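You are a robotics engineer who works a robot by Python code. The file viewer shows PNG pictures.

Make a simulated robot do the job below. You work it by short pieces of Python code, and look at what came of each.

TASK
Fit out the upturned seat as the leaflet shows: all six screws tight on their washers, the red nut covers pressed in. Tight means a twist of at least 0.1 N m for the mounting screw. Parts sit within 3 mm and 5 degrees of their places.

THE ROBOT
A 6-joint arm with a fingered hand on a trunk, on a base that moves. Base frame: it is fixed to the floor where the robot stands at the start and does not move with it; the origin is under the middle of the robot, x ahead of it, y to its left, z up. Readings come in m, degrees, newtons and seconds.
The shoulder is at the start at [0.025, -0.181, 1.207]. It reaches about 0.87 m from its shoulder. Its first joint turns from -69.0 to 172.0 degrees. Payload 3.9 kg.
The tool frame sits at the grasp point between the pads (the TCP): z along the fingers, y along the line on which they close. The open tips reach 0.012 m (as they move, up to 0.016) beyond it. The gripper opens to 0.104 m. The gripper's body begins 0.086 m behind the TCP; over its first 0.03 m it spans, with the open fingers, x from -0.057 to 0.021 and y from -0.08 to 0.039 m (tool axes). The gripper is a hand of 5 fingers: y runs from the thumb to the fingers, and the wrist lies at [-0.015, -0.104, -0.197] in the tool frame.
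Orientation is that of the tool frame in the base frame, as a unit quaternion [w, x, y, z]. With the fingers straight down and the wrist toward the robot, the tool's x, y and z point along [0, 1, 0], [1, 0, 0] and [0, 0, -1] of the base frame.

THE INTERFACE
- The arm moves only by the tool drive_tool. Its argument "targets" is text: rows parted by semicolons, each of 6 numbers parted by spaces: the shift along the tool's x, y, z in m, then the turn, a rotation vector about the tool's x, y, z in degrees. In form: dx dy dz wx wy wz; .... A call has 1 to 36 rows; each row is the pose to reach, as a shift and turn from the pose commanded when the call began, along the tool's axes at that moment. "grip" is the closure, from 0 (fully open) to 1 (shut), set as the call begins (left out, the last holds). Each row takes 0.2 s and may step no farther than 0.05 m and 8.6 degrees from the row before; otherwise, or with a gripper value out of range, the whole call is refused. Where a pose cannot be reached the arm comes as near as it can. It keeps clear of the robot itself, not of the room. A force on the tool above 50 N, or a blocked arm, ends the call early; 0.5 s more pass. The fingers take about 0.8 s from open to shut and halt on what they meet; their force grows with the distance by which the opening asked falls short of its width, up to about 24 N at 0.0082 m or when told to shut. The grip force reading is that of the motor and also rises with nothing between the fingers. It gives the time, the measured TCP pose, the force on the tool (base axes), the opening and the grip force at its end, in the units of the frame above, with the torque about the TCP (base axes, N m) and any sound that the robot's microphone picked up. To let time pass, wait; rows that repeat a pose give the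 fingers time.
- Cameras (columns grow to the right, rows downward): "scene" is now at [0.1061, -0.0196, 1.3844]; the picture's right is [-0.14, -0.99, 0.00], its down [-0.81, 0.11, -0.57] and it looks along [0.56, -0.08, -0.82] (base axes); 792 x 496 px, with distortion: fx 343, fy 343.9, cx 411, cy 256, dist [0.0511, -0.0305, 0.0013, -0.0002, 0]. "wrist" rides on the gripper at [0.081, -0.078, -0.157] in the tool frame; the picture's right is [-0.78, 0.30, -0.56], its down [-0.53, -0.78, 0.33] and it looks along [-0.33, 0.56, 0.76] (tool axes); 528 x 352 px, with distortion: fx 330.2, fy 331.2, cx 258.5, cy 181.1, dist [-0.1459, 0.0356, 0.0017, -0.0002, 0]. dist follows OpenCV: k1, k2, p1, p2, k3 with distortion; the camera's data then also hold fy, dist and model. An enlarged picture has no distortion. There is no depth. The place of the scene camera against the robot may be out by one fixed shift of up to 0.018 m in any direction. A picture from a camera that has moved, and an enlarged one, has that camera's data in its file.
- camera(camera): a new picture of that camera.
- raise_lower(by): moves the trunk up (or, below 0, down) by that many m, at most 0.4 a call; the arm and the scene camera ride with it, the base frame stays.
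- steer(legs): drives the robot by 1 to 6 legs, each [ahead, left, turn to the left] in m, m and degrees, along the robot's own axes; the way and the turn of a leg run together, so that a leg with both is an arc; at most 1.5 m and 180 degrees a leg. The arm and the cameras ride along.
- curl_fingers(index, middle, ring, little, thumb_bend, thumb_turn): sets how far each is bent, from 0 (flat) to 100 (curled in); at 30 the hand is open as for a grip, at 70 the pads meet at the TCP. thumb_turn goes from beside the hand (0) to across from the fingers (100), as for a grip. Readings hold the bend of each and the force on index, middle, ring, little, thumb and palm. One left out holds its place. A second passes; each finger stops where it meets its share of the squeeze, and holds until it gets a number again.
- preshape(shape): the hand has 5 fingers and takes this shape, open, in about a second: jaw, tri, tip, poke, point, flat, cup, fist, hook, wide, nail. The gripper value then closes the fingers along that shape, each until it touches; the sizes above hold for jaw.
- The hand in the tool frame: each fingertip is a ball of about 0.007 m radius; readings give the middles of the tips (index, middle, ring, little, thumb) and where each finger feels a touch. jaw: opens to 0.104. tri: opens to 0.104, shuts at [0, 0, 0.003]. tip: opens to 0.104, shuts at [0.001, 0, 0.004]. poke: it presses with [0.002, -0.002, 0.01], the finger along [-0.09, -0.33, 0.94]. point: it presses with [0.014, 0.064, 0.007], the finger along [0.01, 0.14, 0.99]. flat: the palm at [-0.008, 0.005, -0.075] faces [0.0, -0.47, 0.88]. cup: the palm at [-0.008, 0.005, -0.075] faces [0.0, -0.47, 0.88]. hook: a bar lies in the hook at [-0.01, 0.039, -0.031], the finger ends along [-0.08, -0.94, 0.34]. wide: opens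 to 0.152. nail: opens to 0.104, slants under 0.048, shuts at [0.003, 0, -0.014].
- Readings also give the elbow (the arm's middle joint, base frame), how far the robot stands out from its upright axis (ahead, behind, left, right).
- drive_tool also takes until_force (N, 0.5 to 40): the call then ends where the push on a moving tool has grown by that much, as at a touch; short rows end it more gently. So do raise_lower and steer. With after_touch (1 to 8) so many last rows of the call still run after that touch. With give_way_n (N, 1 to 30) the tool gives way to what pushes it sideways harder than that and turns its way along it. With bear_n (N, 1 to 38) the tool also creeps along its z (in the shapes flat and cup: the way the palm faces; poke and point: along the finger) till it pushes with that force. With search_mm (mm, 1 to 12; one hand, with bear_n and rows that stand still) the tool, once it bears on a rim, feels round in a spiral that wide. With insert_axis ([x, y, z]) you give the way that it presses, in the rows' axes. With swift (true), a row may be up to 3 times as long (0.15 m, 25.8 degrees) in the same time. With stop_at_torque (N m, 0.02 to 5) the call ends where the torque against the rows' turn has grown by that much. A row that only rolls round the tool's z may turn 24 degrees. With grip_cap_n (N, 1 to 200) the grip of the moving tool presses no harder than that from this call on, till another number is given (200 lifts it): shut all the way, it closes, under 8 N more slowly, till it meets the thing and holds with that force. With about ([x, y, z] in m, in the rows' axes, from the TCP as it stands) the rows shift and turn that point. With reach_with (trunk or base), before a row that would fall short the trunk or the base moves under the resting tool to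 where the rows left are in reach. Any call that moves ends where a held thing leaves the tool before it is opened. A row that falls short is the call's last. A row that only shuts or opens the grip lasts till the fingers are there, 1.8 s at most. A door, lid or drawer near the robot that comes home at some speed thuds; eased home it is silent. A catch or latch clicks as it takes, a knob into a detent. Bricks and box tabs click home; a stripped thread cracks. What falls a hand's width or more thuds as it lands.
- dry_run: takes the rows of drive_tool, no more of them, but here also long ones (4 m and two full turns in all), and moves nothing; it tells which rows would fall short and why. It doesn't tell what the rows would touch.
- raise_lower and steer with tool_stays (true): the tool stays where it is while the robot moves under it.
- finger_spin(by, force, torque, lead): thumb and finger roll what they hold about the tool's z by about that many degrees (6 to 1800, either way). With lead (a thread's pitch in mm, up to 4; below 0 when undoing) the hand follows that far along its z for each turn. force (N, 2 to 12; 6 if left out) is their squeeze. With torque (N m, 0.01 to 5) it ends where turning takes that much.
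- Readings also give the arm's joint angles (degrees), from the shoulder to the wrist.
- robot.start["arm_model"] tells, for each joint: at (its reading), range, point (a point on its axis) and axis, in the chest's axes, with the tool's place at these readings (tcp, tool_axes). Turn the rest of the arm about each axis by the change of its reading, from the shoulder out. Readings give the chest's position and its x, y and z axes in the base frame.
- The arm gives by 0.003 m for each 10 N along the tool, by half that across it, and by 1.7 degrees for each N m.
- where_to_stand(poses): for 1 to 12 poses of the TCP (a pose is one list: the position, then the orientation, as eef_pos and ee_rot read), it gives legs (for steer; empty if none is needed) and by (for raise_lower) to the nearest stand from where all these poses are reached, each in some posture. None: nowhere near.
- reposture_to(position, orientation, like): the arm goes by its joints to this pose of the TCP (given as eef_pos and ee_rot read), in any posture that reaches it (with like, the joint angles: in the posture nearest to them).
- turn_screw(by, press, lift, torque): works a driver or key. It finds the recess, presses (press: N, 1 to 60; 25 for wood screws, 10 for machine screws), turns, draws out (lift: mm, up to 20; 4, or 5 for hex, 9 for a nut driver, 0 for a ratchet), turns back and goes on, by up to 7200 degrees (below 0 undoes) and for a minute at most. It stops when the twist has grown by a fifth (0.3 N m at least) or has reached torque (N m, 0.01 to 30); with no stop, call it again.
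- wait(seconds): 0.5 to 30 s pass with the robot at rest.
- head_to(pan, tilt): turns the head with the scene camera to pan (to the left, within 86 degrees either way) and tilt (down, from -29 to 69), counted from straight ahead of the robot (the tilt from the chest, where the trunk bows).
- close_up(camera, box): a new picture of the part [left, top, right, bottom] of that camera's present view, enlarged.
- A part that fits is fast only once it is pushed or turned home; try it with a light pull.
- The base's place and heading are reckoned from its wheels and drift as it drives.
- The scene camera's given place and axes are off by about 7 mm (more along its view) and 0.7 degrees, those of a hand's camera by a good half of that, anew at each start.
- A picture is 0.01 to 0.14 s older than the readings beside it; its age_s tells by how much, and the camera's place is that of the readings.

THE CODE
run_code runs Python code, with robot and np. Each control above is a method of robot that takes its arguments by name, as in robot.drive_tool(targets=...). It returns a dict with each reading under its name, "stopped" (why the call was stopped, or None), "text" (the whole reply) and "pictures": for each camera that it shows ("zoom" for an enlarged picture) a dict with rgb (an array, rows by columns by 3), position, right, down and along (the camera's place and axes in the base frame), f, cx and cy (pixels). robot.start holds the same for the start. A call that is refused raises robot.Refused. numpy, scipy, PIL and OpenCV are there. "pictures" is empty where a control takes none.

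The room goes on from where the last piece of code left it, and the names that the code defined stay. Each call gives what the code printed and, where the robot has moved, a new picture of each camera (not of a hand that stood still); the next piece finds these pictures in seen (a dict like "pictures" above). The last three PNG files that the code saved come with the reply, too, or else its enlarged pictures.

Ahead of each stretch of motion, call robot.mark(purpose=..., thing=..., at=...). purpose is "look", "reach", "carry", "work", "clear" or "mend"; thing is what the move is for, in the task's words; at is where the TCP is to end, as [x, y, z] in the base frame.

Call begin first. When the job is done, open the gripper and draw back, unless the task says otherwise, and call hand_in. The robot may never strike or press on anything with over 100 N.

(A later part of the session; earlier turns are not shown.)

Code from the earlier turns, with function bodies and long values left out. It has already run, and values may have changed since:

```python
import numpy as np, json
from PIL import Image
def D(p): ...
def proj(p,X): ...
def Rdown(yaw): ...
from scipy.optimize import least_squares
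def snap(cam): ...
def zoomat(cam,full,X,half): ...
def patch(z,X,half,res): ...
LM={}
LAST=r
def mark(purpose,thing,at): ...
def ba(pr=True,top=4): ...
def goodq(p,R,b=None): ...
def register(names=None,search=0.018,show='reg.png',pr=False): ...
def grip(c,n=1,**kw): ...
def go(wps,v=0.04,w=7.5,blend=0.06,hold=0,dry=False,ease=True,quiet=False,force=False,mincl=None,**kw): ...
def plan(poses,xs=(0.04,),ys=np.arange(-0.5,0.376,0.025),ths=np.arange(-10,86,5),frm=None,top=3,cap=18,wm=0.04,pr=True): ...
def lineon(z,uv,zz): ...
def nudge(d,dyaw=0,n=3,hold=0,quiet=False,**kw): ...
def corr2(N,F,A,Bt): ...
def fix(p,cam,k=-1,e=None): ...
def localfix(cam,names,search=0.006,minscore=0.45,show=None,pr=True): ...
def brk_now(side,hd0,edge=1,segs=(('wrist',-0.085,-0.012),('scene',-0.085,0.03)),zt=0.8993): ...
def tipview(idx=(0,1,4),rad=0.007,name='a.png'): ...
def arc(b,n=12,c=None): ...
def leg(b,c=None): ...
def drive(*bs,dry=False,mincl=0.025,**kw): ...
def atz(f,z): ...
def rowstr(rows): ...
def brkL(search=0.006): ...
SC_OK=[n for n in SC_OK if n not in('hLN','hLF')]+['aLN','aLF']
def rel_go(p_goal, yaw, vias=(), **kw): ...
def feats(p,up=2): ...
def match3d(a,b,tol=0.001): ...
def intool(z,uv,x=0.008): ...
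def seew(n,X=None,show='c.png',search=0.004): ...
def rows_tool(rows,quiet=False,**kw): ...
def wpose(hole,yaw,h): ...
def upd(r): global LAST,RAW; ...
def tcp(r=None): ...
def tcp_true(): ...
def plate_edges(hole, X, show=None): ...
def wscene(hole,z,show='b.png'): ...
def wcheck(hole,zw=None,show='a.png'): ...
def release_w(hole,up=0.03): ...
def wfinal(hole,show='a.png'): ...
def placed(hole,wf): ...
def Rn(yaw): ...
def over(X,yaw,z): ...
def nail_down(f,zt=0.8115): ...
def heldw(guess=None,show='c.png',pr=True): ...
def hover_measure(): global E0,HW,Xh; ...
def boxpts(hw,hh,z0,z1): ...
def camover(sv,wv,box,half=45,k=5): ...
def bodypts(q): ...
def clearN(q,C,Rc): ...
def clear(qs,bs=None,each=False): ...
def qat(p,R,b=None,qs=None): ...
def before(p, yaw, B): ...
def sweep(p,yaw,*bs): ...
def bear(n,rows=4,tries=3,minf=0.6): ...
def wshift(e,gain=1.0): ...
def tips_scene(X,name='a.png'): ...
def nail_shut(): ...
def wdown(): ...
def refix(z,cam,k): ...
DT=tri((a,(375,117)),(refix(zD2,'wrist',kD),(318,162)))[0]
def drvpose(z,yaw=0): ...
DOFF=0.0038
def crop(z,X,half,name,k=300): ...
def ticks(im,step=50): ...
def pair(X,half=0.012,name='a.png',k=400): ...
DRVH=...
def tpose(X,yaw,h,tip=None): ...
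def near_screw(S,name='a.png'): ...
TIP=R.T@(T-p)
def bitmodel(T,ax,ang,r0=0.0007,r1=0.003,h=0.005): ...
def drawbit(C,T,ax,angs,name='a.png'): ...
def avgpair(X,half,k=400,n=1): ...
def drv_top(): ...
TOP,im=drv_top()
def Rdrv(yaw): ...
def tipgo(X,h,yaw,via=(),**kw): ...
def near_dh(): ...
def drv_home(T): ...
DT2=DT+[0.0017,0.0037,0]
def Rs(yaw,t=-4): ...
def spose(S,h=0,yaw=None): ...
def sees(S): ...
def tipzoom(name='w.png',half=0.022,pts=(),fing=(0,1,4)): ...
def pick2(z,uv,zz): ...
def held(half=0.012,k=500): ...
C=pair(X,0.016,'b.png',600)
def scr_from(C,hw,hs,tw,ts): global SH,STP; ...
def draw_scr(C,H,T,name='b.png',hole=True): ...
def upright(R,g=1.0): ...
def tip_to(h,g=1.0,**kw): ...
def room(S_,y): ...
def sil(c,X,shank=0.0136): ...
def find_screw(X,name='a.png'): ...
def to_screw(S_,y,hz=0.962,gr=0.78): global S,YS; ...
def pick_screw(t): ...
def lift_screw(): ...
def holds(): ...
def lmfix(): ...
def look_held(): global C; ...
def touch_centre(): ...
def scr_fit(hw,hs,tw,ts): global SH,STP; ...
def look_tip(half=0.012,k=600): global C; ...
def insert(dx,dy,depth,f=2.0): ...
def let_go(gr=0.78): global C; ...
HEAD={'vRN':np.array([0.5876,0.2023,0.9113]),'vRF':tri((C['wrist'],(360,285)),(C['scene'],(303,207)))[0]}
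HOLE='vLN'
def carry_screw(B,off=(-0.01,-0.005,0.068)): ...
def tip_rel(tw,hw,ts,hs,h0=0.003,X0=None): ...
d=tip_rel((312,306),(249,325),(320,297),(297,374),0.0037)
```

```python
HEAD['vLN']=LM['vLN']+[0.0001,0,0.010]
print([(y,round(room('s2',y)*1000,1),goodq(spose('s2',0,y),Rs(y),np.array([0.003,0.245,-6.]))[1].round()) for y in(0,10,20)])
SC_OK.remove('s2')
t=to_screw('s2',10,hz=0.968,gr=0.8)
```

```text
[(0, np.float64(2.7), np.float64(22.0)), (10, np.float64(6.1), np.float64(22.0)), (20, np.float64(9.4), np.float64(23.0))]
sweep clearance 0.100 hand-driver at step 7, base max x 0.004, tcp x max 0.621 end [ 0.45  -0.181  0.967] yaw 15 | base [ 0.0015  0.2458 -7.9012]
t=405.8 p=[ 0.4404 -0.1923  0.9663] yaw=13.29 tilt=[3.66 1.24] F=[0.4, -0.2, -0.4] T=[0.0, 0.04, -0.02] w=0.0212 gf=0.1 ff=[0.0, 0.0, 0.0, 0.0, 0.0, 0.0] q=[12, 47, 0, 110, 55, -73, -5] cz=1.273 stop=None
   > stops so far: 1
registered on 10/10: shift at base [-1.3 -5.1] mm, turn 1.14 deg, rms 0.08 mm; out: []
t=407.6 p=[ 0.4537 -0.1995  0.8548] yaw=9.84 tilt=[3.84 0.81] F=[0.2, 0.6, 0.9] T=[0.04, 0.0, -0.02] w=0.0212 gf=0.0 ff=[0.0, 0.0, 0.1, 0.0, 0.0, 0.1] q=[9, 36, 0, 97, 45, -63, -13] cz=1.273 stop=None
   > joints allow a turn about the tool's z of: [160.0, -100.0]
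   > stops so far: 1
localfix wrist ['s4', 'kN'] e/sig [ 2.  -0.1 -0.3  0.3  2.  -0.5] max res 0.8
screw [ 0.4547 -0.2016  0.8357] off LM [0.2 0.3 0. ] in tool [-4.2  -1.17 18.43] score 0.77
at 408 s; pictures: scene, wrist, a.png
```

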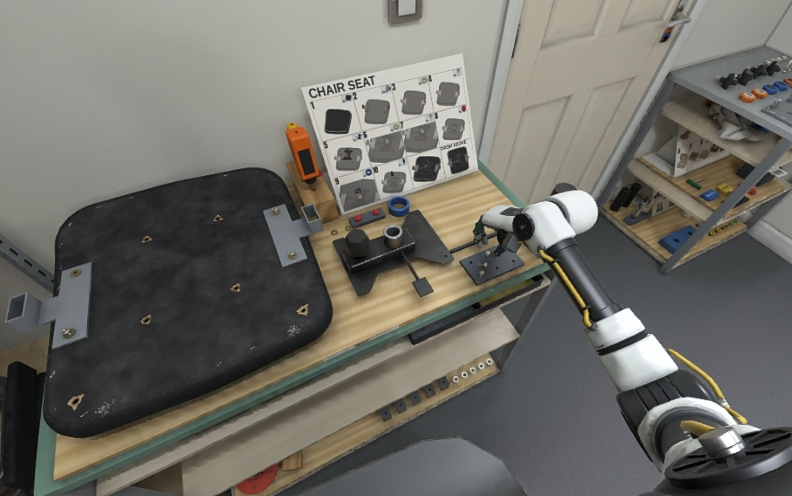

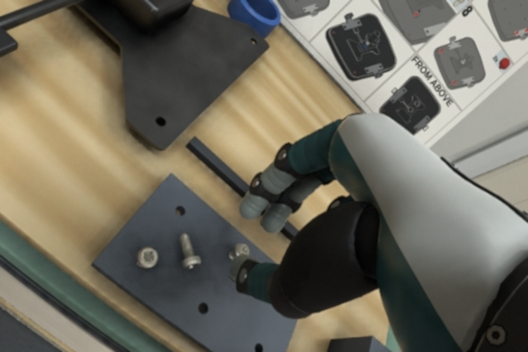

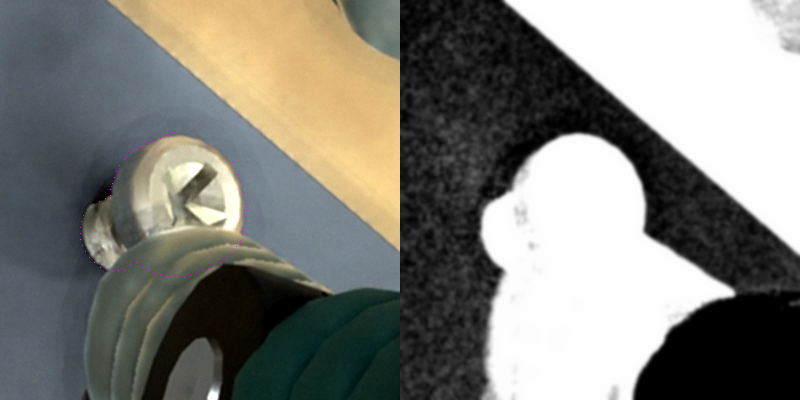

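```python
X=np.array([0.435,-0.178,0.826]);ZL=zoomat('wrist',snap('wrist'),X,0.03);im,n=patch(ZL,X,0.03,0.0001);Image.fromarray(ticks(im)).save('b.png')
HT=np.array([-0.0006,0.0012,0.0003])
t=np.array([-0.00445,-0.0009,0.0190])
ok=pick_screw(t)
```

```text
t=408.7 p=[ 0.4536 -0.2042  0.8381] yaw=9.93 tilt=[3.87 0.77] F=[0.3, 0.0, 0.8] T=[-0.03, 0.02, 0.05] w=0.0212 gf=0.1 ff=[0.1, 0.0, 0.0, 0.0, 0.0, 0.1] q=[9, 35, 0, 94, 45, -61, -16] cz=1.273 stop=None
   > joints allow a turn about the tool's z of: [180.0, -90.0]
   > stops so far: 1
t=410.1 p=[ 0.4538 -0.2041  0.8385] yaw=9.94 tilt=[3.91 0.75] F=[-0.2, -0.2, 0.4] T=[-0.02, 0.01, -0.02] w=0.0021 gf=3.6 ff=[1.8, 3.1, 0.0, 0.0, 3.4, 0.0] q=[9, 35, 0, 94, 45, -61, -16] cz=1.272 stop=None
   > mean force: [0.04, 0.02, -0.05]
   > touch: [[0.0036, 0.0037, 0.0048], [-0.0053, 0.0048, 0.0058], -, -, [-0.0001, -0.0032, 0.0049]]
   > joints allow a turn about the tool's z of: [180.0, -90.0]
   > stops so far: 1
   tips [[0.0094, 0.0062, 0.0044], [-0.0084, 0.0098, 0.0038], [-0.0242, -0.0071, -0.0588], [-0.0361, -0.008, -0.0638], [0.0014, -0.0085, 0.0028]]
[[0.0036, 0.0037, 0.0048], [-0.0053, 0.0048, 0.0058], None, None, [-0.0001, -0.0032, 0.0049]]
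at 410 s; pictures: scene, wrist, b.png, a.png
```

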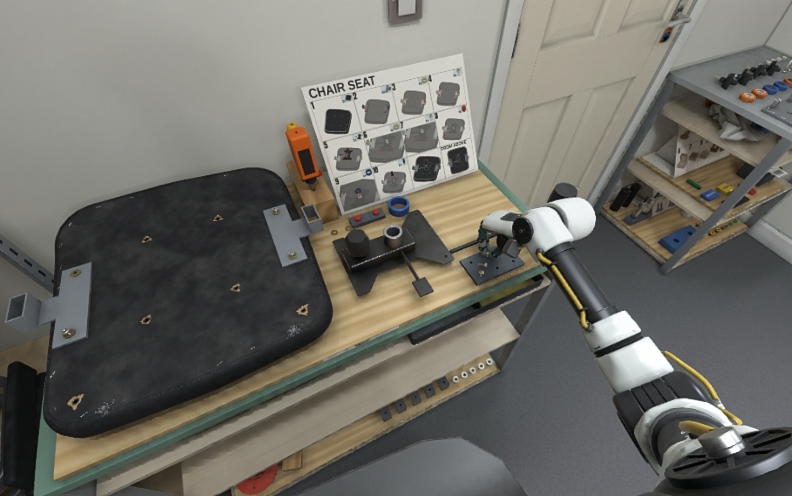

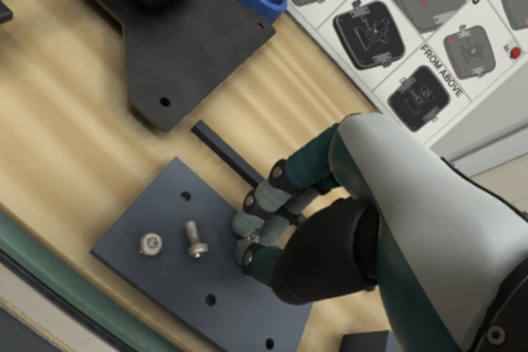

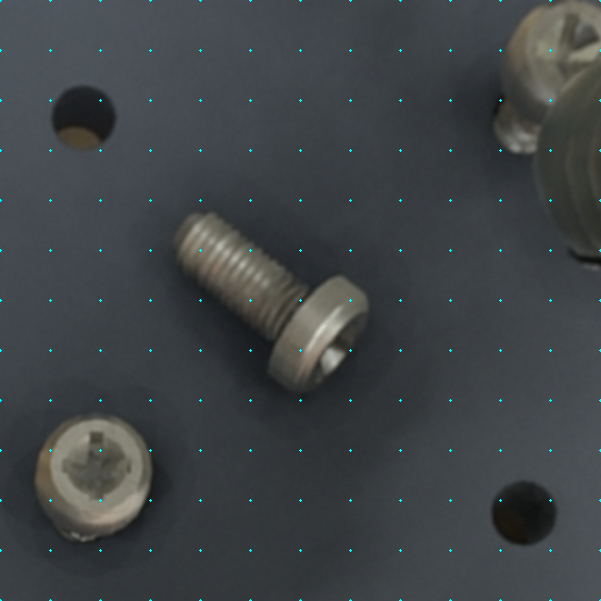

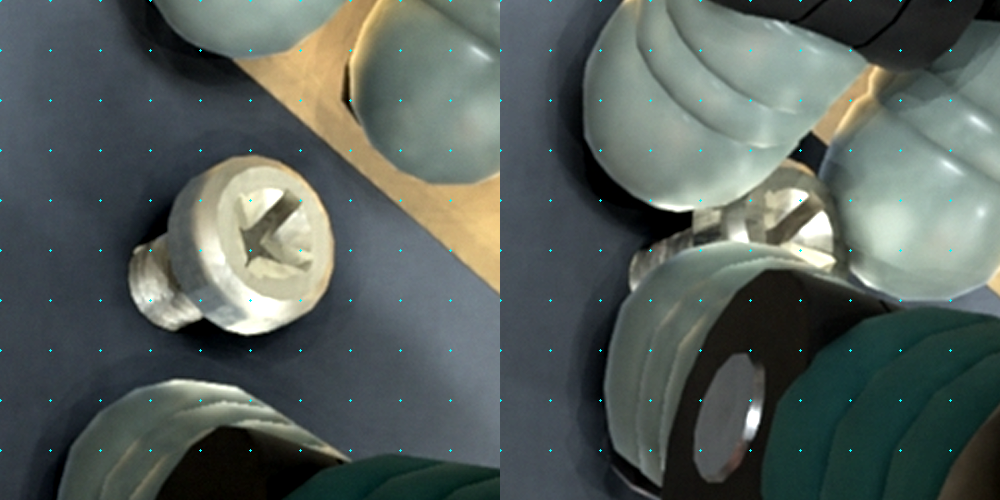

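```python
rows_tool([[0,0,0],[0,0,0.0012],[0,0,0.0023]],grip=0.87);print(LAST.get('touch'))
A=held(0.016);r=grip(1.0,grip_cap_n=4);print(r.get('touch'))
Image.fromarray(np.hstack([ticks(a['rgb']) for a in(A,held(0.016))])).save('a.png')
```

```text
t=412.3 p=[ 0.4529 -0.2048  0.8365] yaw=9.88 tilt=[4.  0.8] F=[0.1, -1.0, 4.6] T=[0.02, 0.06, 0.03] w=0.0116 gf=0.1 ff=[0.1, 0.1, 0.0, 0.0, 4.0, 0.0] q=[9, 34, 0, 94, 45, -61, -16] cz=1.272 stop=None
   > touch: [-, -, -, -, [0.0026, -0.0177, 0.0134]]
   > joints allow a turn about the tool's z of: [180.0, -90.0]
   > stops so far: 1
[None, None, None, None, [0.0026, -0.0177, 0.0134]]
t=413.3 p=[ 0.4524 -0.2048  0.8366] yaw=9.89 tilt=[3.92 0.77] F=[-1.7, -0.1, 3.2] T=[0.01, 0.01, 0.0] w=0.0000 gf=3.8 ff=[2.4, 2.7, 0.1, 0.1, 7.1, 0.0] q=[9, 34, 0, 94, 45, -61, -16] cz=1.273 stop=None
   > mean force: [-1.6, -0.09, 4.41]
   > touch: [[0.0034, 0.003, 0.005], [-0.0046, 0.0054, 0.0044], -, -, [0.0007, -0.0083, 0.0077]]
   > joints allow a turn about the tool's z of: [180.0, -90.0]
   > stops so far: 1
   tips [[0.0087, 0.0058, 0.0052], [-0.0086, 0.0094, 0.0027], [-0.025, -0.0074, -0.0568], [-0.0361, -0.0079, -0.0632], [0.0001, -0.009, 0.0043]]
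[[0.0034, 0.003, 0.005], [-0.0046, 0.0054, 0.0044], None, None, [0.0007, -0.0083, 0.0077]]
at 413 s; pictures: scene, wrist, a.png
```

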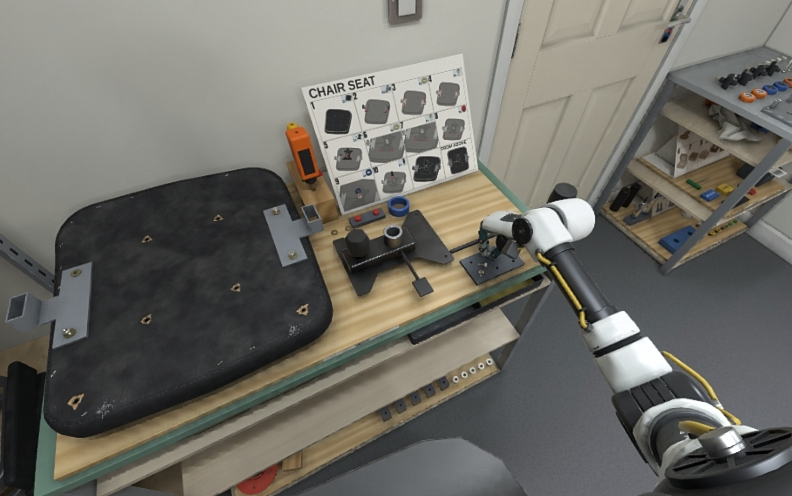

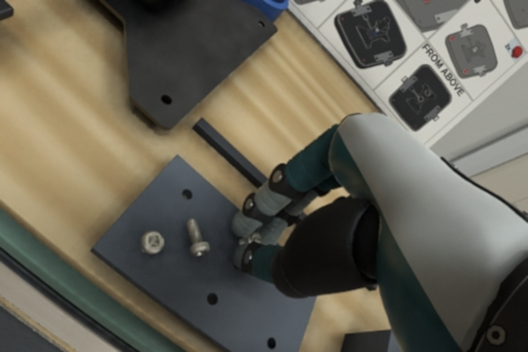

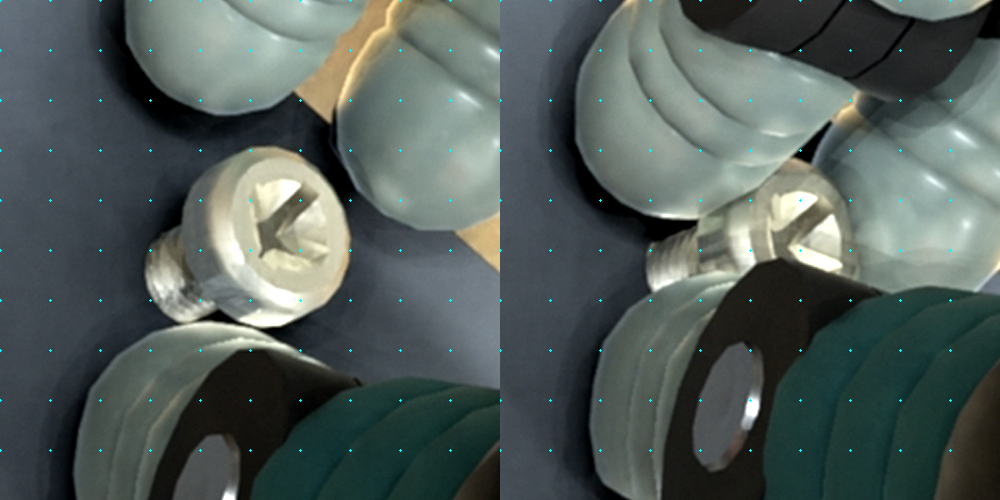

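```python
HOLE='vLF';YH=80
B=np.array([0.035,0.35,42.])
pb,yb=before(LM[HOLE]+[-0.045,-0.03,0.068],YH,B);sweep(pb,yb,B)
mark('carry','bracket screw',LM[HOLE]+[0,0,0.014])
assert lift_screw()
print(held(0.016)['rgb'].shape)
carry_screw(B,off=(-0.045,-0.03,0.068))
```

```text
[ 0.582 -0.115  0.969] 31 q [ 45.  17.   0.  74.  38. -90. -37.] err 0.0000 qual 25 (np.float64(0.01673503015154482), 'hand-driver at step 8')
t=414.9 p=[ 0.4504 -0.2036  0.8667] yaw=9.88 tilt=[3.94 0.67] F=[-0.6, 1.0, -0.8] T=[0.01, -0.03, 0.0] w=0.0006 gf=3.6 ff=[2.8, 3.9, 0.0, 0.0, 4.0, 0.1] q=[8, 38, 0, 98, 47, -64, -12] cz=1.273 stop=None
   > touch: [[0.0044, 0.0048, 0.0052], [-0.0044, 0.0058, 0.0047], -, -, [-0.0007, -0.0028, 0.0043]]
   > joints allow a turn about the tool's z of: [150.0, -110.0]
   > stops so far: 1
[[0.0044, 0.0048, 0.0052], [-0.0044, 0.0058, 0.0047], None, None, [-0.0007, -0.0028, 0.0043]] [[0.0088, 0.007, 0.0042], [-0.0091, 0.0104, 0.0037], [-0.0252, -0.0046, -0.0627], [-0.0369, -0.0057, -0.0687], [-0.0004, -0.0074, 0.0028]]
(500, 500, 3)
[[0.0037, 0.004, 0.0046], [-0.0052, 0.0062, 0.0045], None, None, [-0.0006, -0.0031, 0.0044]]
Traceback (most recent call last):
  File "code176", line 7, in <module>
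    carry_screw(B,off=(-0.045,-0.03,0.068))
    ~~~~~~~~~~~^^^^^^^^^^^^^^^^^^^^^^^^^^^^
  File "code169", line 8, in carry_screw
    drive(B);register(show=None);ba(pr=False);assert holds()
    ~~~~~^^^
  File "code52", line 33, in drive
    if cl<mincl or A[:,0].max()>0.07 or A[:,1].max()>0.40: raise Exception('not run: '+msg)
                                                           ^^^^^^^^^^^^^^^^^^^^^^^^^^^^^^^^
Exception: not run: sweep clearance 0.024 hand-driver at step 8, base max x 0.036, tcp x max 0.717 end [0.688 0.55  0.968] yaw 80
at 417 s; pictures: scene, wrist, 2900_zoom.png
```

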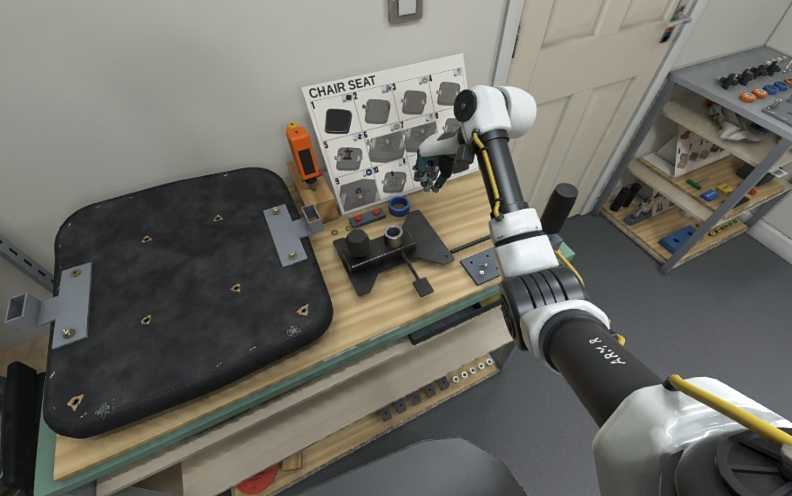

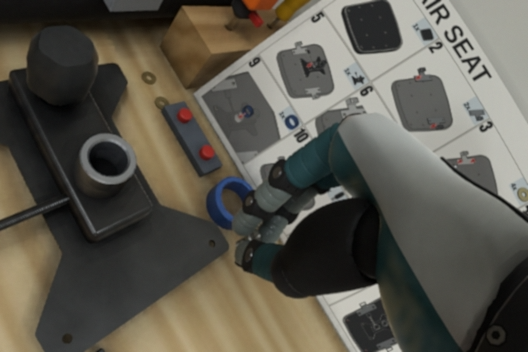

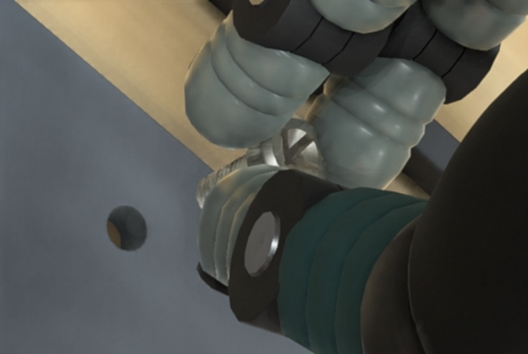

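```python
B1=np.array([0.0,0.29,18.])
drive(B1,B,dry=True)
drive(B1,B);register(show=None);ba(pr=False);assert holds()
go([(LM[HOLE]+[0,0,0.040],Rs(YH))],v=0.03)
look_held();print(LAST.get('touch'))
```

```text
(array([ 0.  ,  0.29, 18.  ]), array([ 0.035,  0.35 , 42.   ])) sweep clearance 0.046 hand-driver at step 16, base max x 0.035, tcp x max 0.701 end [0.688 0.55  0.968] yaw 80
sweep clearance 0.046 hand-driver at step 16, base max x 0.035, tcp x max 0.701 end [0.688 0.55  0.968] yaw 80 | base [ 0.0351  0.3486 43.3403]
t=419.9 p=[0.6794 0.5641 0.9684] yaw=81.39 tilt=[0.87 3.98] F=[0.5, -0.1, -0.9] T=[0.01, -0.02, 0.03] w=0.0002 gf=3.8 ff=[2.6, 3.7, 0.0, 0.0, 3.7, 0.1] q=[42, 18, 0, 79, 42, -88, -36] cz=1.272 stop=None
   > touch: [[0.004, 0.0039, 0.0044], [-0.0045, 0.0064, 0.0046], -, -, [-0.0005, -0.0029, 0.0044]]
   > stops so far: 1
registered on 6/6: shift at base [2.2 4.3] mm, turn -0.94 deg, rms 0.10 mm; out: []
t=421.8 p=[0.7316 0.5825 0.94  ] yaw=80.14 tilt=[0.66 3.95] F=[0.6, 0.7, -0.5] T=[-0.01, -0.02, 0.02] w=0.0002 gf=4.5 ff=[2.1, 3.6, 0.0, 0.0, 3.9, 0.0] q=[54, 16, 0, 53, 39, -78, -46] cz=1.273 stop=None
   > touch: [[0.0031, 0.0043, 0.0047], [-0.0062, 0.0064, 0.0035], -, -, [0.0002, -0.0015, 0.0043]]
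   > joints allow a turn about the tool's z of: [120.0, -10.0]
   > stops so far: 1
localfix wrist ['vLF'] e/sig [-1.4  0.  -0.6  0.1 -1.  -0.3] max res 0.3
[[0.0031, 0.0043, 0.0047], [-0.0062, 0.0064, 0.0035], None, None, [0.0002, -0.0015, 0.0043]]
at 422 s; pictures: scene, wrist, a.png
```

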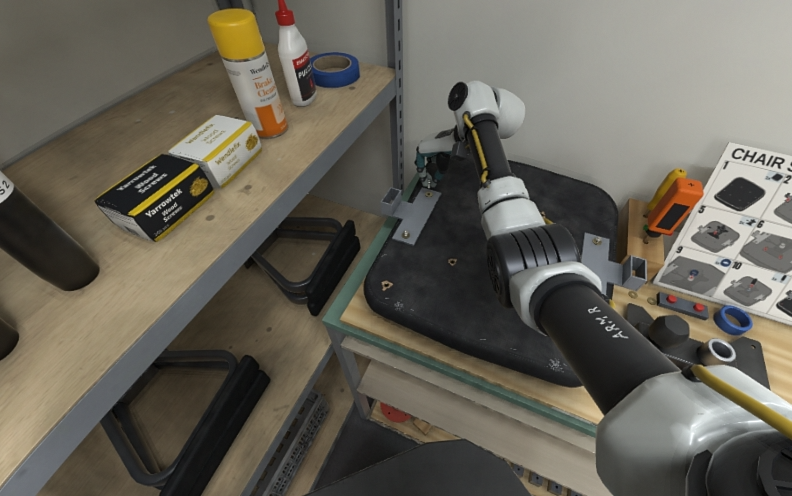

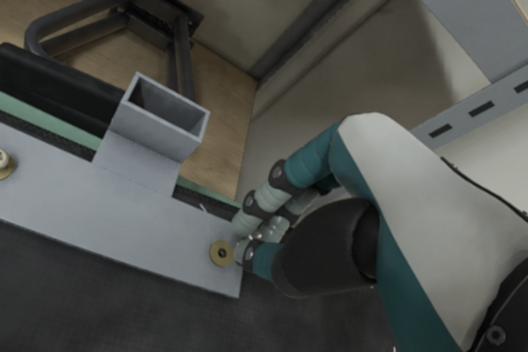

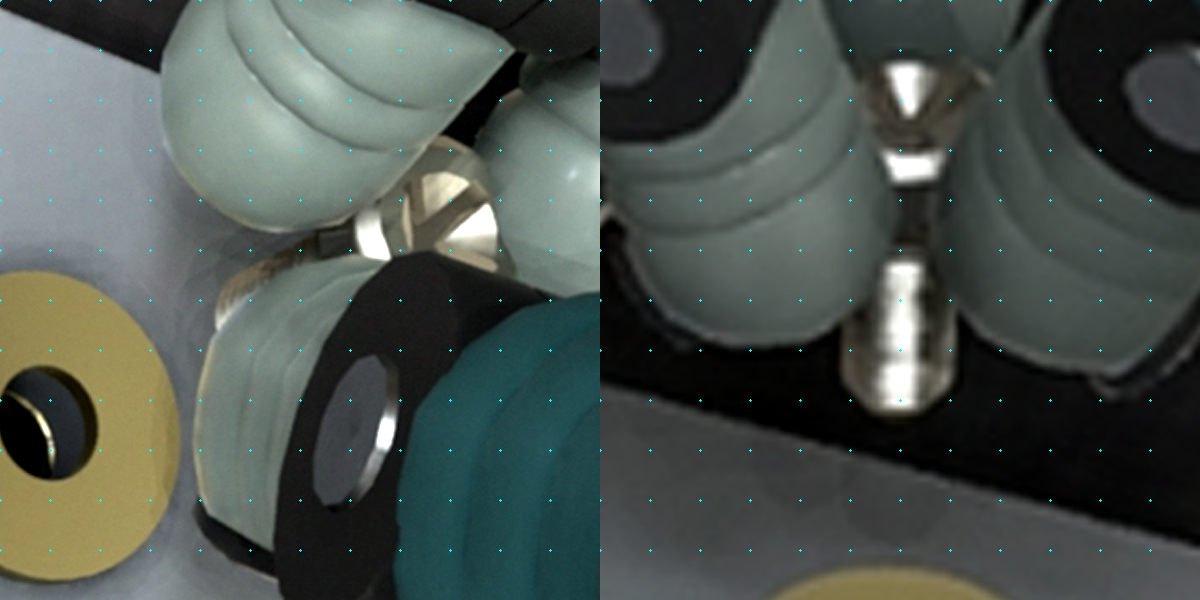

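```python
scr_fit((447,222),(318,97),(262,316),(298,390))
tip_to(0.003,0.8,v=0.012);look_tip()
```

```text
head [-1.2  3.5  1.5] tip [-2.2  2.8 21.8] e [ 0.4 -1.1  0. ] lean [3.1 1.2] max res 1.8 tip-hole [ 3.3  3.1 16.8]
t=422.8 p=[0.7299 0.5793 0.9279] yaw=79.96 tilt=[-2.02  3.01] F=[-0.4, -0.2, -0.7] T=[0.02, -0.03, -0.03] w=0.0002 gf=3.8 ff=[2.2, 3.4, 0.1, 0.0, 4.0, 0.0] q=[56, 16, 0, 48, 40, -78, -47] cz=1.273 stop=None
   > touch: [[0.0042, 0.0042, 0.0048], [-0.0058, 0.0052, 0.0035], -, -, [-0.0002, -0.0015, 0.0032]]
   > joints allow a turn about the tool's z of: [120.0, -10.0]
   > stops so far: 1
localfix: nothing seen
tip-hole [0.46 0.86 5.1 ] [[0.0042, 0.0042, 0.0048], [-0.0058, 0.0052, 0.0035], None, None, [-0.0002, -0.0015, 0.0032]]
at 423 s; pictures: scene, wrist, b.png
```

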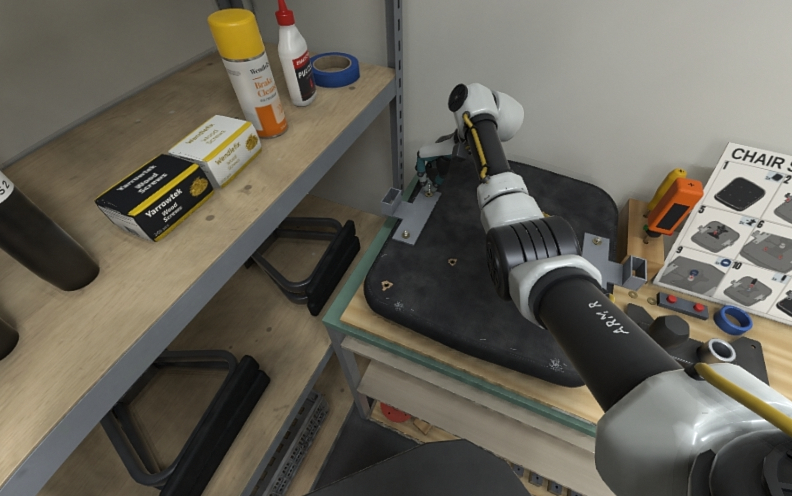

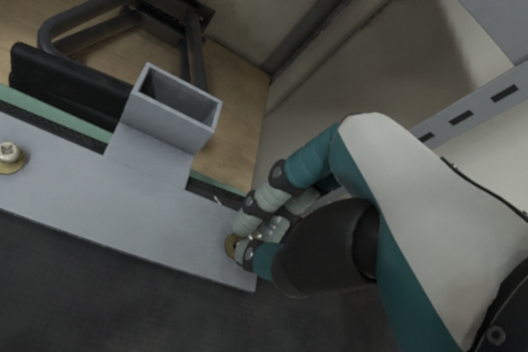

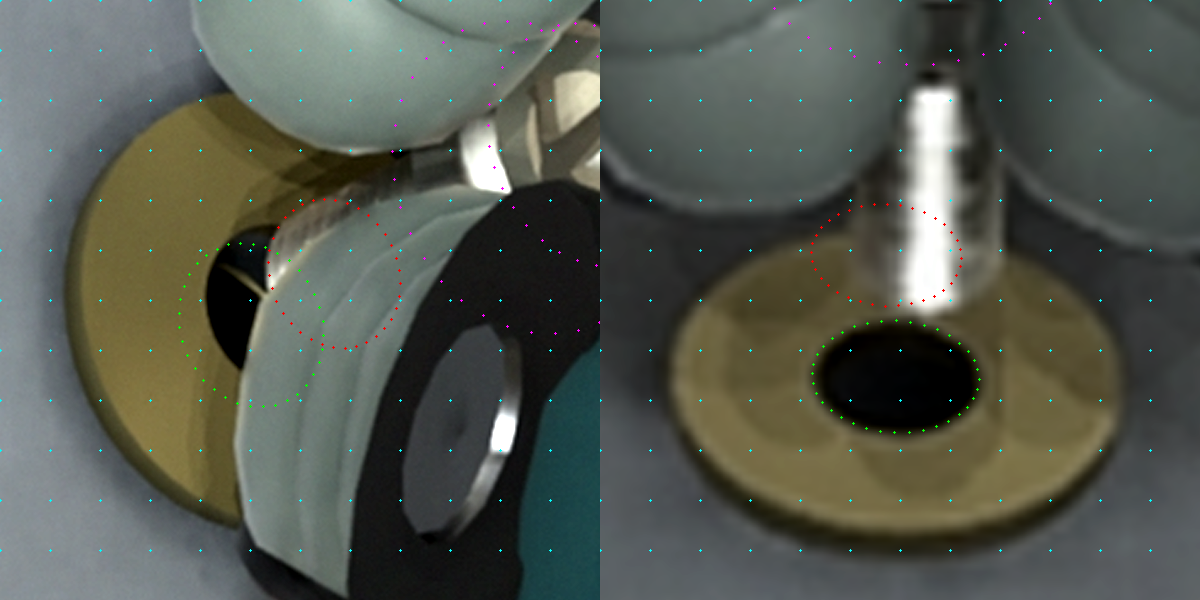

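```python
d=tip_rel((331,277),(279,305),(327,273),(296,377),0.0043)
nudge([-d[0],-d[1],-(d[2]-0.002)],n=2);look_tip()
```

```text
tip-hole [-0.5  -0.82  5.83] [ 0.8  1.4 -1.5  1.   2.2]
t=423.6 p=[0.7304 0.581  0.9249] yaw=79.95 tilt=[-1.94  2.94] F=[0.2, 0.1, 0.1] T=[0.02, 0.0, 0.0] w=0.0002 gf=3.8 ff=[2.2, 3.5, 0.0, 0.1, 3.9, 0.0] q=[56, 16, 0, 47, 40, -77, -48] cz=1.273 stop=None
   > touch: [[0.0042, 0.0037, 0.0054], [-0.0055, 0.0061, 0.0037], -, -, [-0.0006, -0.0032, 0.0045]]
   > joints allow a turn about the tool's z of: [120.0, -10.0]
   > stops so far: 1
localfix: nothing seen
tip-hole [0.95 2.61 2.03] [[0.0042, 0.0037, 0.0054], [-0.0055, 0.0061, 0.0037], None, None, [-0.0006, -0.0032, 0.0045]]
at 424 s; pictures: scene, wrist, b.png
```

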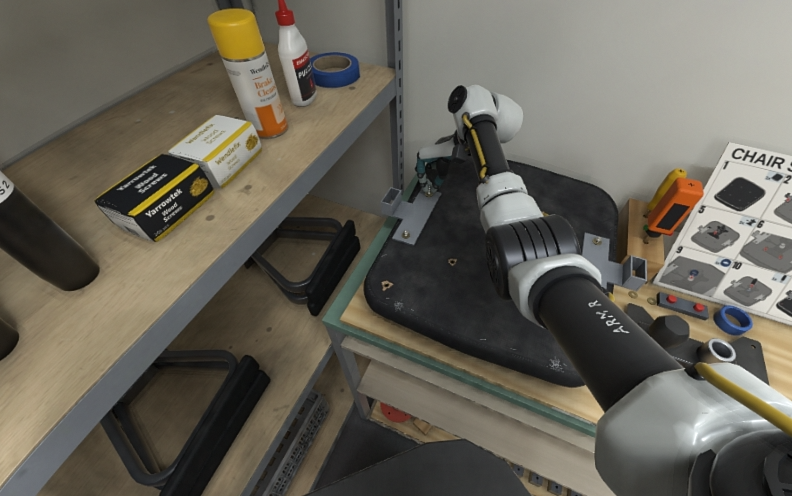

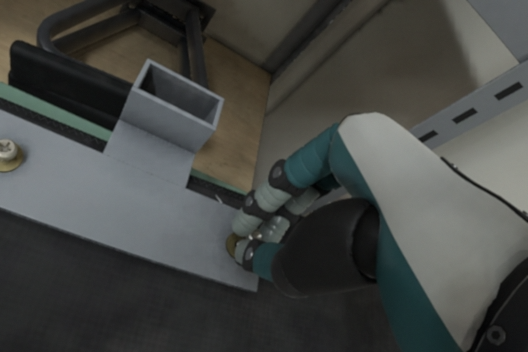

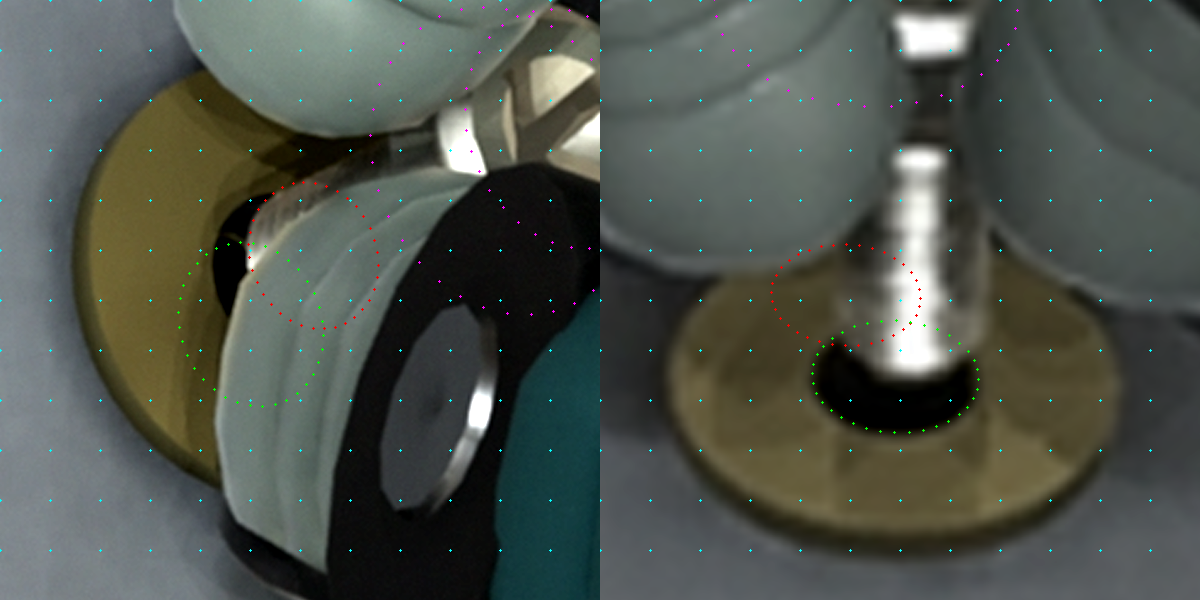

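```python
d=tip_rel((311,259),(285,275),(310,338),(296,377),0.002)
insert(-d[0],-d[1],d[2]+0.0086);
```

```text
tip-hole [-0.13 -0.24  2.34] [-0.2  1.1 -1.1 -0.3  0.5]
t=425.2 p=[0.73   0.5817 0.9154] yaw=79.88 tilt=[-2.    2.96] F=[-0.3, 0.3, 0.5] T=[-0.01, -0.01, 0.01] w=0.0002 gf=4.0 ff=[2.3, 3.5, 0.0, 0.0, 3.9, 0.0] q=[56, 15, 0, 44, 40, -75, -49] cz=1.273 stop=None
   > touch: [[0.0038, 0.004, 0.0051], [-0.0057, 0.0064, 0.0051], -, -, [0.0003, -0.0012, 0.0036]]
   > joints allow a turn about the tool's z of: [120.0, 0.0]
   > stops so far: 1
localfix: nothing seen
tip-hole [ 0.53  3.28 -7.45] [[0.0038, 0.004, 0.0051], [-0.0057, 0.0064, 0.0051], None, None, [0.0003, -0.0012, 0.0036]]
at 425 s; pictures: scene, wrist, b.png
```

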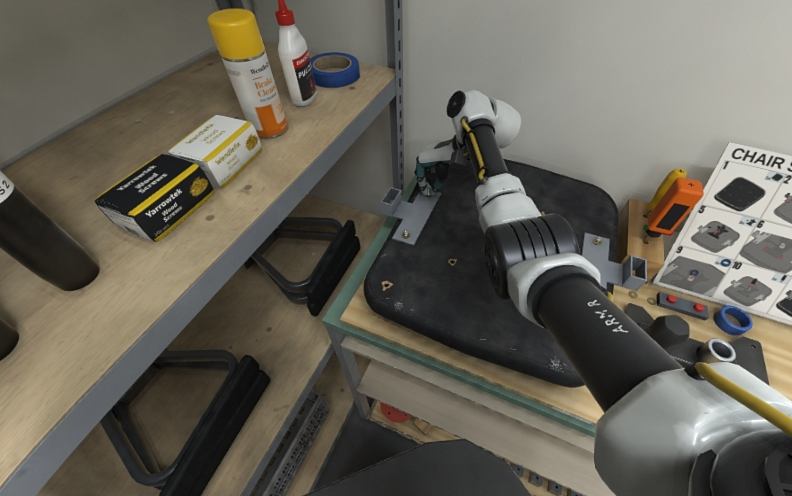

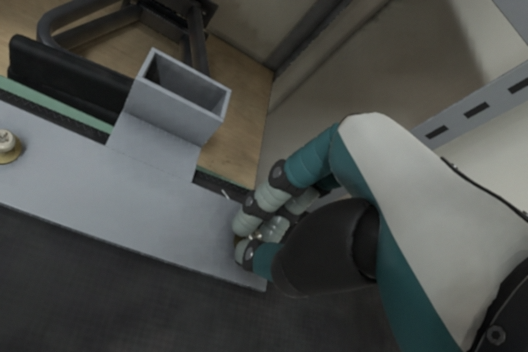

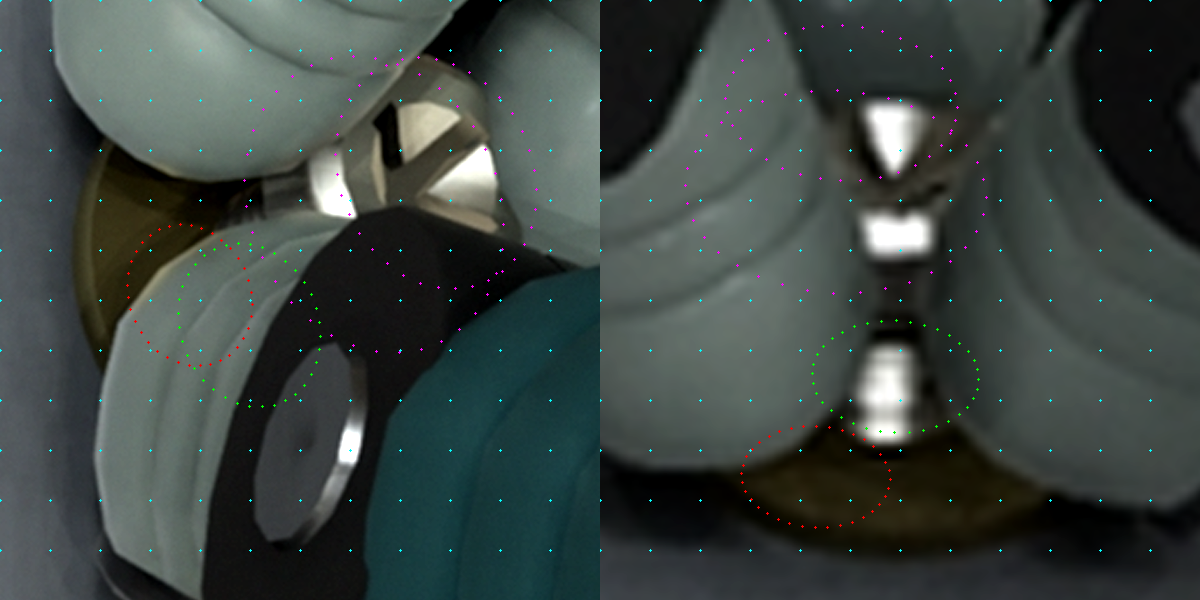

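```python
let_go();SC_OK.remove('vLF')
print(DT,DT2,DOFF,TIP,TOP,DRVH)
```

```text
t=427.4 p=[0.7301 0.5806 0.9242] yaw=79.97 tilt=[-2.06  2.92] F=[-0.9, 1.0, 0.3] T=[-0.01, 0.01, 0.01] w=0.0244 gf=0.0 ff=[0.0, 0.0, 0.0, 0.0, 0.0, 0.0] q=[56, 16, 0, 46, 40, -77, -48] cz=1.273 stop=None
   > joints allow a turn about the tool's z of: [120.0, -10.0]
   > stops so far: 1
localfix: nothing seen
[0.7843 0.1004 1.0412] [0.786  0.1041 1.0412] 0.0038 [-0.0005 -0.001   0.1688] [ 0.0032 -0.0001 -0.051 ] [((0.0016, 0.001, 0.168), 0.003), ((0.002, 0, 0.13), 0.005), ((0.003, 0, 0.085), 0.013), ((0.004, 0, 0.04), 0.03), ((0.004, 0, 0.0), 0.03)]
at 427 s; pictures: scene, wrist, b.png
```

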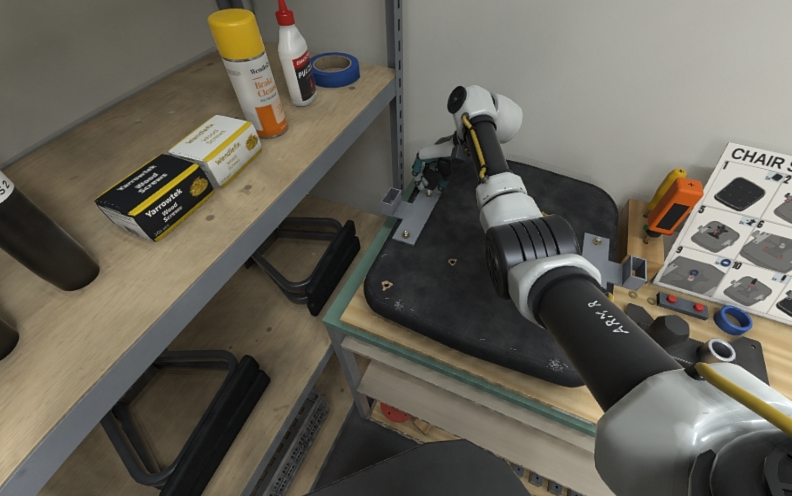

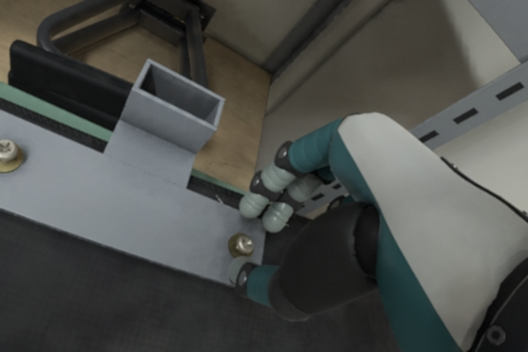

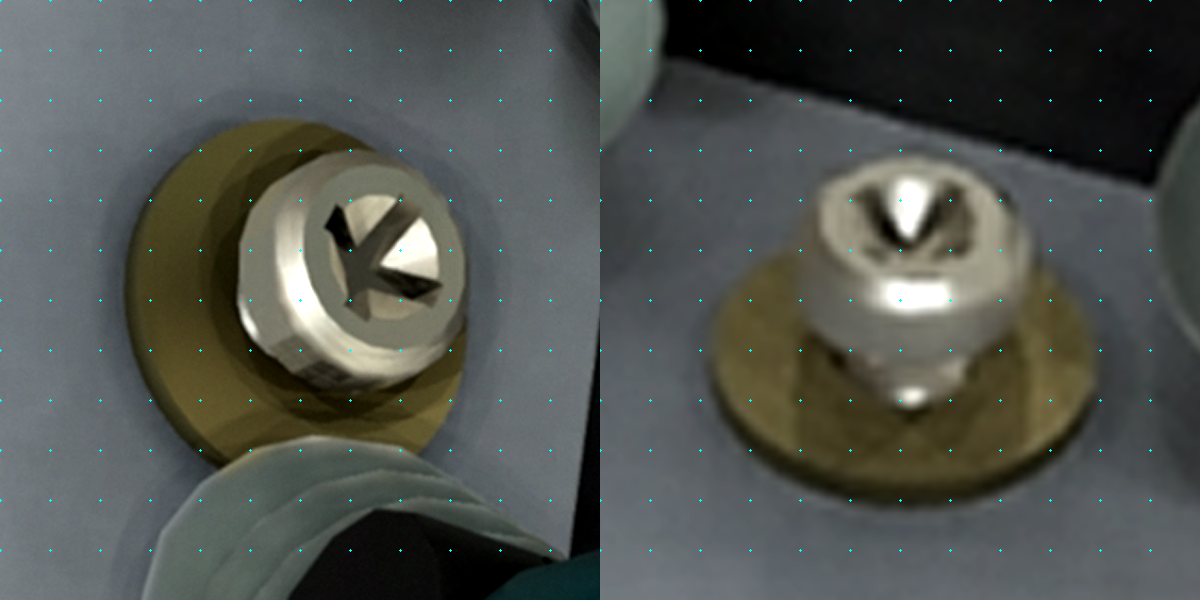

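```python
HEAD['vLF']=LM['vLF']+[0.0005,0,0.009]
DT=DT2.copy()
BD=np.array([0.045,0.24,35.])
for B_ in(BD,np.array([0.045,0.30,35.]),np.array([0.045,0.35,42.]),np.array([0.045,0.35,32.])):
    print('stand',B_,'driver',[(y,round(goodq(drvpose(0.9895,y),Rdown(y),B_)[1])) for y in(0,)])
    for H_ in('vRF','vRN','vLN','vLF'):
        o=[]
        for y in(0,20,40,60,80):
            q,m=goodq(HEAD[H_]+[0,0,0.172],Rdown(y),B_)
            o.append((y,round(m),None if q is None else round(clear(q[None],[B_])[0],3)))
        print('   ',H_,o)
```

```text
stand [ 0.045  0.24  35.   ] driver [(0, 23)]
    vRF [(0, 10, np.float64(0.105)), (20, 15, np.float64(0.119)), (40, 20, np.float64(0.123)), (60, 19, np.float64(0.127)), (80, 12, np.float64(0.12))]
    vRN [(0, -9, np.float64(0.067)), (20, 4, np.float64(0.149)), (40, -62, np.float64(0.181)), (60, -65, np.float64(0.181)), (80, 3, np.float64(0.186))]
    vLN [(0, -16, np.float64(0.026)), (20, -15, np.float64(0.061)), (40, -12, np.float64(0.095)), (60, -7, np.float64(0.09)), (80, -2, np.float64(0.089))]
    vLF [(0, -99, None), (20, -70, np.float64(0.061)), (40, 0, np.float64(0.095)), (60, -99, None), (80, -99, None)]
stand [ 0.045  0.3   35.   ] driver [(0, 17)]
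    vRF [(0, 13, np.float64(0.118)), (20, 14, np.float64(0.119)), (40, 14, np.float64(0.123)), (60, 17, np.float64(0.127)), (80, 14, np.float64(0.12))]
    vRN [(0, -101, np.float64(0.188)), (20, -98, np.float64(0.186)), (40, -114, np.float64(0.181)), (60, -106, np.float64(0.181)), (80, -82, np.float64(0.186))]
    vLN [(0, -15, np.float64(0.026)), (20, -12, np.float64(0.061)), (40, -8, np.float64(0.095)), (60, -3, np.float64(0.09)), (80, 3, np.float64(0.089))]
    vLF [(0, 1, np.float64(0.026)), (20, 3, np.float64(0.061)), (40, 7, np.float64(0.095)), (60, 11, np.float64(0.091)), (80, -99, None)]
stand [ 0.045  0.35  42.   ] driver [(0, -52)]
    vRF [(0, -72, np.float64(0.118)), (20, -68, np.float64(0.119)), (40, -63, np.float64(0.123)), (60, -63, np.float64(0.127)), (80, -4, np.float64(0.12))]
    vRN [(0, -99, None), (20, -99, None), (40, -99, None), (60, -99, None), (80, -99, None)]
    vLN [(0, -4, np.float64(0.026)), (20, 0, np.float64(0.061)), (40, 6, np.float64(0.095)), (60, 4, np.float64(0.089)), (80, 3, np.float64(0.089))]
    vLF [(0, 12, np.float64(0.026)), (20, 15, np.float64(0.061)), (40, 20, np.float64(0.095)), (60, 22, np.float64(0.091)), (80, 20, np.float64(0.089))]
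stand [ 0.045  0.35  32.   ] driver [(0, 17)]
    vRF [(0, 15, np.float64(0.118)), (20, 13, np.float64(0.119)), (40, 13, np.float64(0.123)), (60, 17, np.float64(0.127)), (80, 11, np.float64(0.12))]
    vRN [(0, -99, np.float64(0.188)), (20, -116, np.float64(0.186)), (40, -99, None), (60, -102, np.float64(0.181)), (80, -78, np.float64(0.186))]
    vLN [(0, -15, np.float64(0.026)), (20, -13, np.float64(0.061)), (40, -8, np.float64(0.095)), (60, -1, np.float64(0.09)), (80, 4, np.float64(0.089))]
    vLF [(0, 1, np.float64(0.026)), (20, 4, np.float64(0.061)), (40, 8, np.float64(0.095)), (60, 12, np.float64(0.091)), (80, 15, np.float64(0.089))]
at 427 s; pictures: none, as the robot has not moved
```

```python
XS=(-0.12,-0.08,-0.04,0.0,0.04)
for y in(10,30,50):
    print('right',y);plan([(HEAD[H_]+[0,0,0.172],Rdown(y)) for H_ in('vRF','vRN')],xs=XS,frm=BD,top=2,cap=20)
for y in(50,70,85):
    print('left',y);plan([(HEAD[H_]+[0,0,0.172],Rdown(y)) for H_ in('vLF','vLN')],xs=XS,frm=(-0.04,0.24,25),top=2,cap=20)
print('driver+right');plan([(drvpose(0.9895),Rdown(0)),(drvpose(1.08),Rdown(0))]+[(HEAD[H_]+[0,0,0.172],Rdown(30)) for H_ in('vRF','vRN')],xs=XS,frm=BD,top=2,cap=20)
```

```text
right 10
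[-0.12  0.25 40.  ] margin 17 clr 0.182 [[69, 33, 0, 41, 10, -74, 4], [33, 45, 0, 100, 28, -97, 30]]
[-0.08   0.375 25.   ] margin 17 clr 0.169 [[69, 27, 0, 44, 14, -77, -5], [36, 39, 0, 101, 30, -98, 18]]
right 30
[-0.08  0.3  30.  ] margin 18 clr 0.173 [[69, 29, 0, 45, 25, -80, -20], [35, 42, 0, 102, 42, -96, 9]]
[-0.08  0.25 35.  ] margin 16 clr 0.173 [[64, 31, 0, 53, 25, -82, -14], [32, 43, 0, 105, 40, -96, 15]]
right 50
[-0.08   0.175 40.   ] margin 18 clr 0.164 [[71, 32, 0, 42, 32, -83, -32], [35, 43, 0, 102, 49, -95, 1]]
[-0.04   0.325 25.   ] margin 18 clr 0.164 [[70, 28, 0, 46, 37, -89, -40], [35, 44, 0, 104, 60, -96, -8]]
left 50
[ 0.     0.225 55.   ] margin 16 clr 0.128 [[75, 16, 0, 35, 10, -73, -9], [52, 7, 0, 84, 4, -97, 3]]
[-0.04  0.25 70.  ] margin 19 clr 0.127 [[62, 41, 0, 50, 26, -79, -7], [35, 44, 0, 97, 32, -95, 21]]
left 70
[-0.04   0.375 55.   ] margin 19 clr 0.126 [[67, 36, 0, 47, 39, -87, -36], [36, 42, 0, 101, 52, -96, -3]]
[ 0.     0.225 70.   ] margin 19 clr 0.126 [[62, 41, 0, 53, 37, -84, -23], [37, 42, 0, 99, 42, -95, 6]]
left 85
[ 0.     0.325 60.   ] margin 18 clr 0.131 [[63, 38, 0, 53, 47, -93, -42], [35, 45, 0, 103, 60, -96, -9]]
[ 0.     0.275 65.   ] margin 18 clr 0.135 [[66, 39, 0, 47, 44, -90, -42], [36, 45, 0, 99, 57, -95, -8]]
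driver+right
[-0.04   0.275 30.   ] margin 15 clr 0.070 [[60, 30, 0, 39, 11, -64, 7], [67, 31, 0, 43, 9, -75, 6], [57, 29, 0, 67, 27, -89, -11]]
[-0.04   0.225 35.   ] margin 14 clr 0.070 [[54, 33, 0, 48, 11, -69, 14], [62, 33, 0, 51, 9, -79, 12], [55, 30, 0, 71, 26, -89, -5]]
at 427 s; pictures: none, as the robot has not moved
```

```python
BR=np.array([-0.04,0.25,32.])
mark('reach','electric driver',drvpose(0.9895))
pb,yb=before(drvpose(1.075)+[-0.07,0.03,0],15,BR);sweep(pb,yb,BR);p,R=tcp()
way=[(p+[0,-0.005,0.05],R),(pb,yb)]
go(way,dry=True)
go(way,grip=0.36,quiet=True);drive(BR);register(show='b.png');ba(pr=False)
go([(drvpose(1.072),0)],dry=True)
```

```text
[0.802 0.37  1.075] 25 q [ 47.  37.   0.  79.  26. -89.   7.] err 0.0000 qual 26 (np.float64(0.09815638973310832), 'hand-driver at step 19')
rows 10, model err 0.0001, quality 25 (end 26), clearance 0.091 hand-sockL at step 0, end q [47, 37, 0, 79, 26, -89, 7]
every row is in reach
sweep clearance 0.107 hand-driver at step 19, base max x 0.037, tcp x max 0.801 end [0.714 0.129 1.076] yaw 15 | base [-0.0452  0.2495 32.1918]
t=431.9 p=[0.7137 0.13   1.0762] yaw=15.19 tilt=[0.37 0.09] F=[-0.2, -0.4, -0.4] T=[0.03, 0.0, -0.02] w=0.0650 gf=0.1 ff=[0.1, 0.1, 0.0, 0.0, 0.0, 0.0] q=[46, 36, 0, 81, 25, -90, 8] cz=1.272 stop=None
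   > stops so far: 1
registered on 6/6: shift at base [ 0.1 -1.4] mm, turn 0.07 deg, rms 0.30 mm; out: []
rows 4, model err 0.0001, quality 23 (end 23), clearance 0.092 hand-driver at step 3, end q [65, 31, 0, 46, 8, -76, 9]
every row is in reach
at 432 s; pictures: scene, wrist, b.png
```

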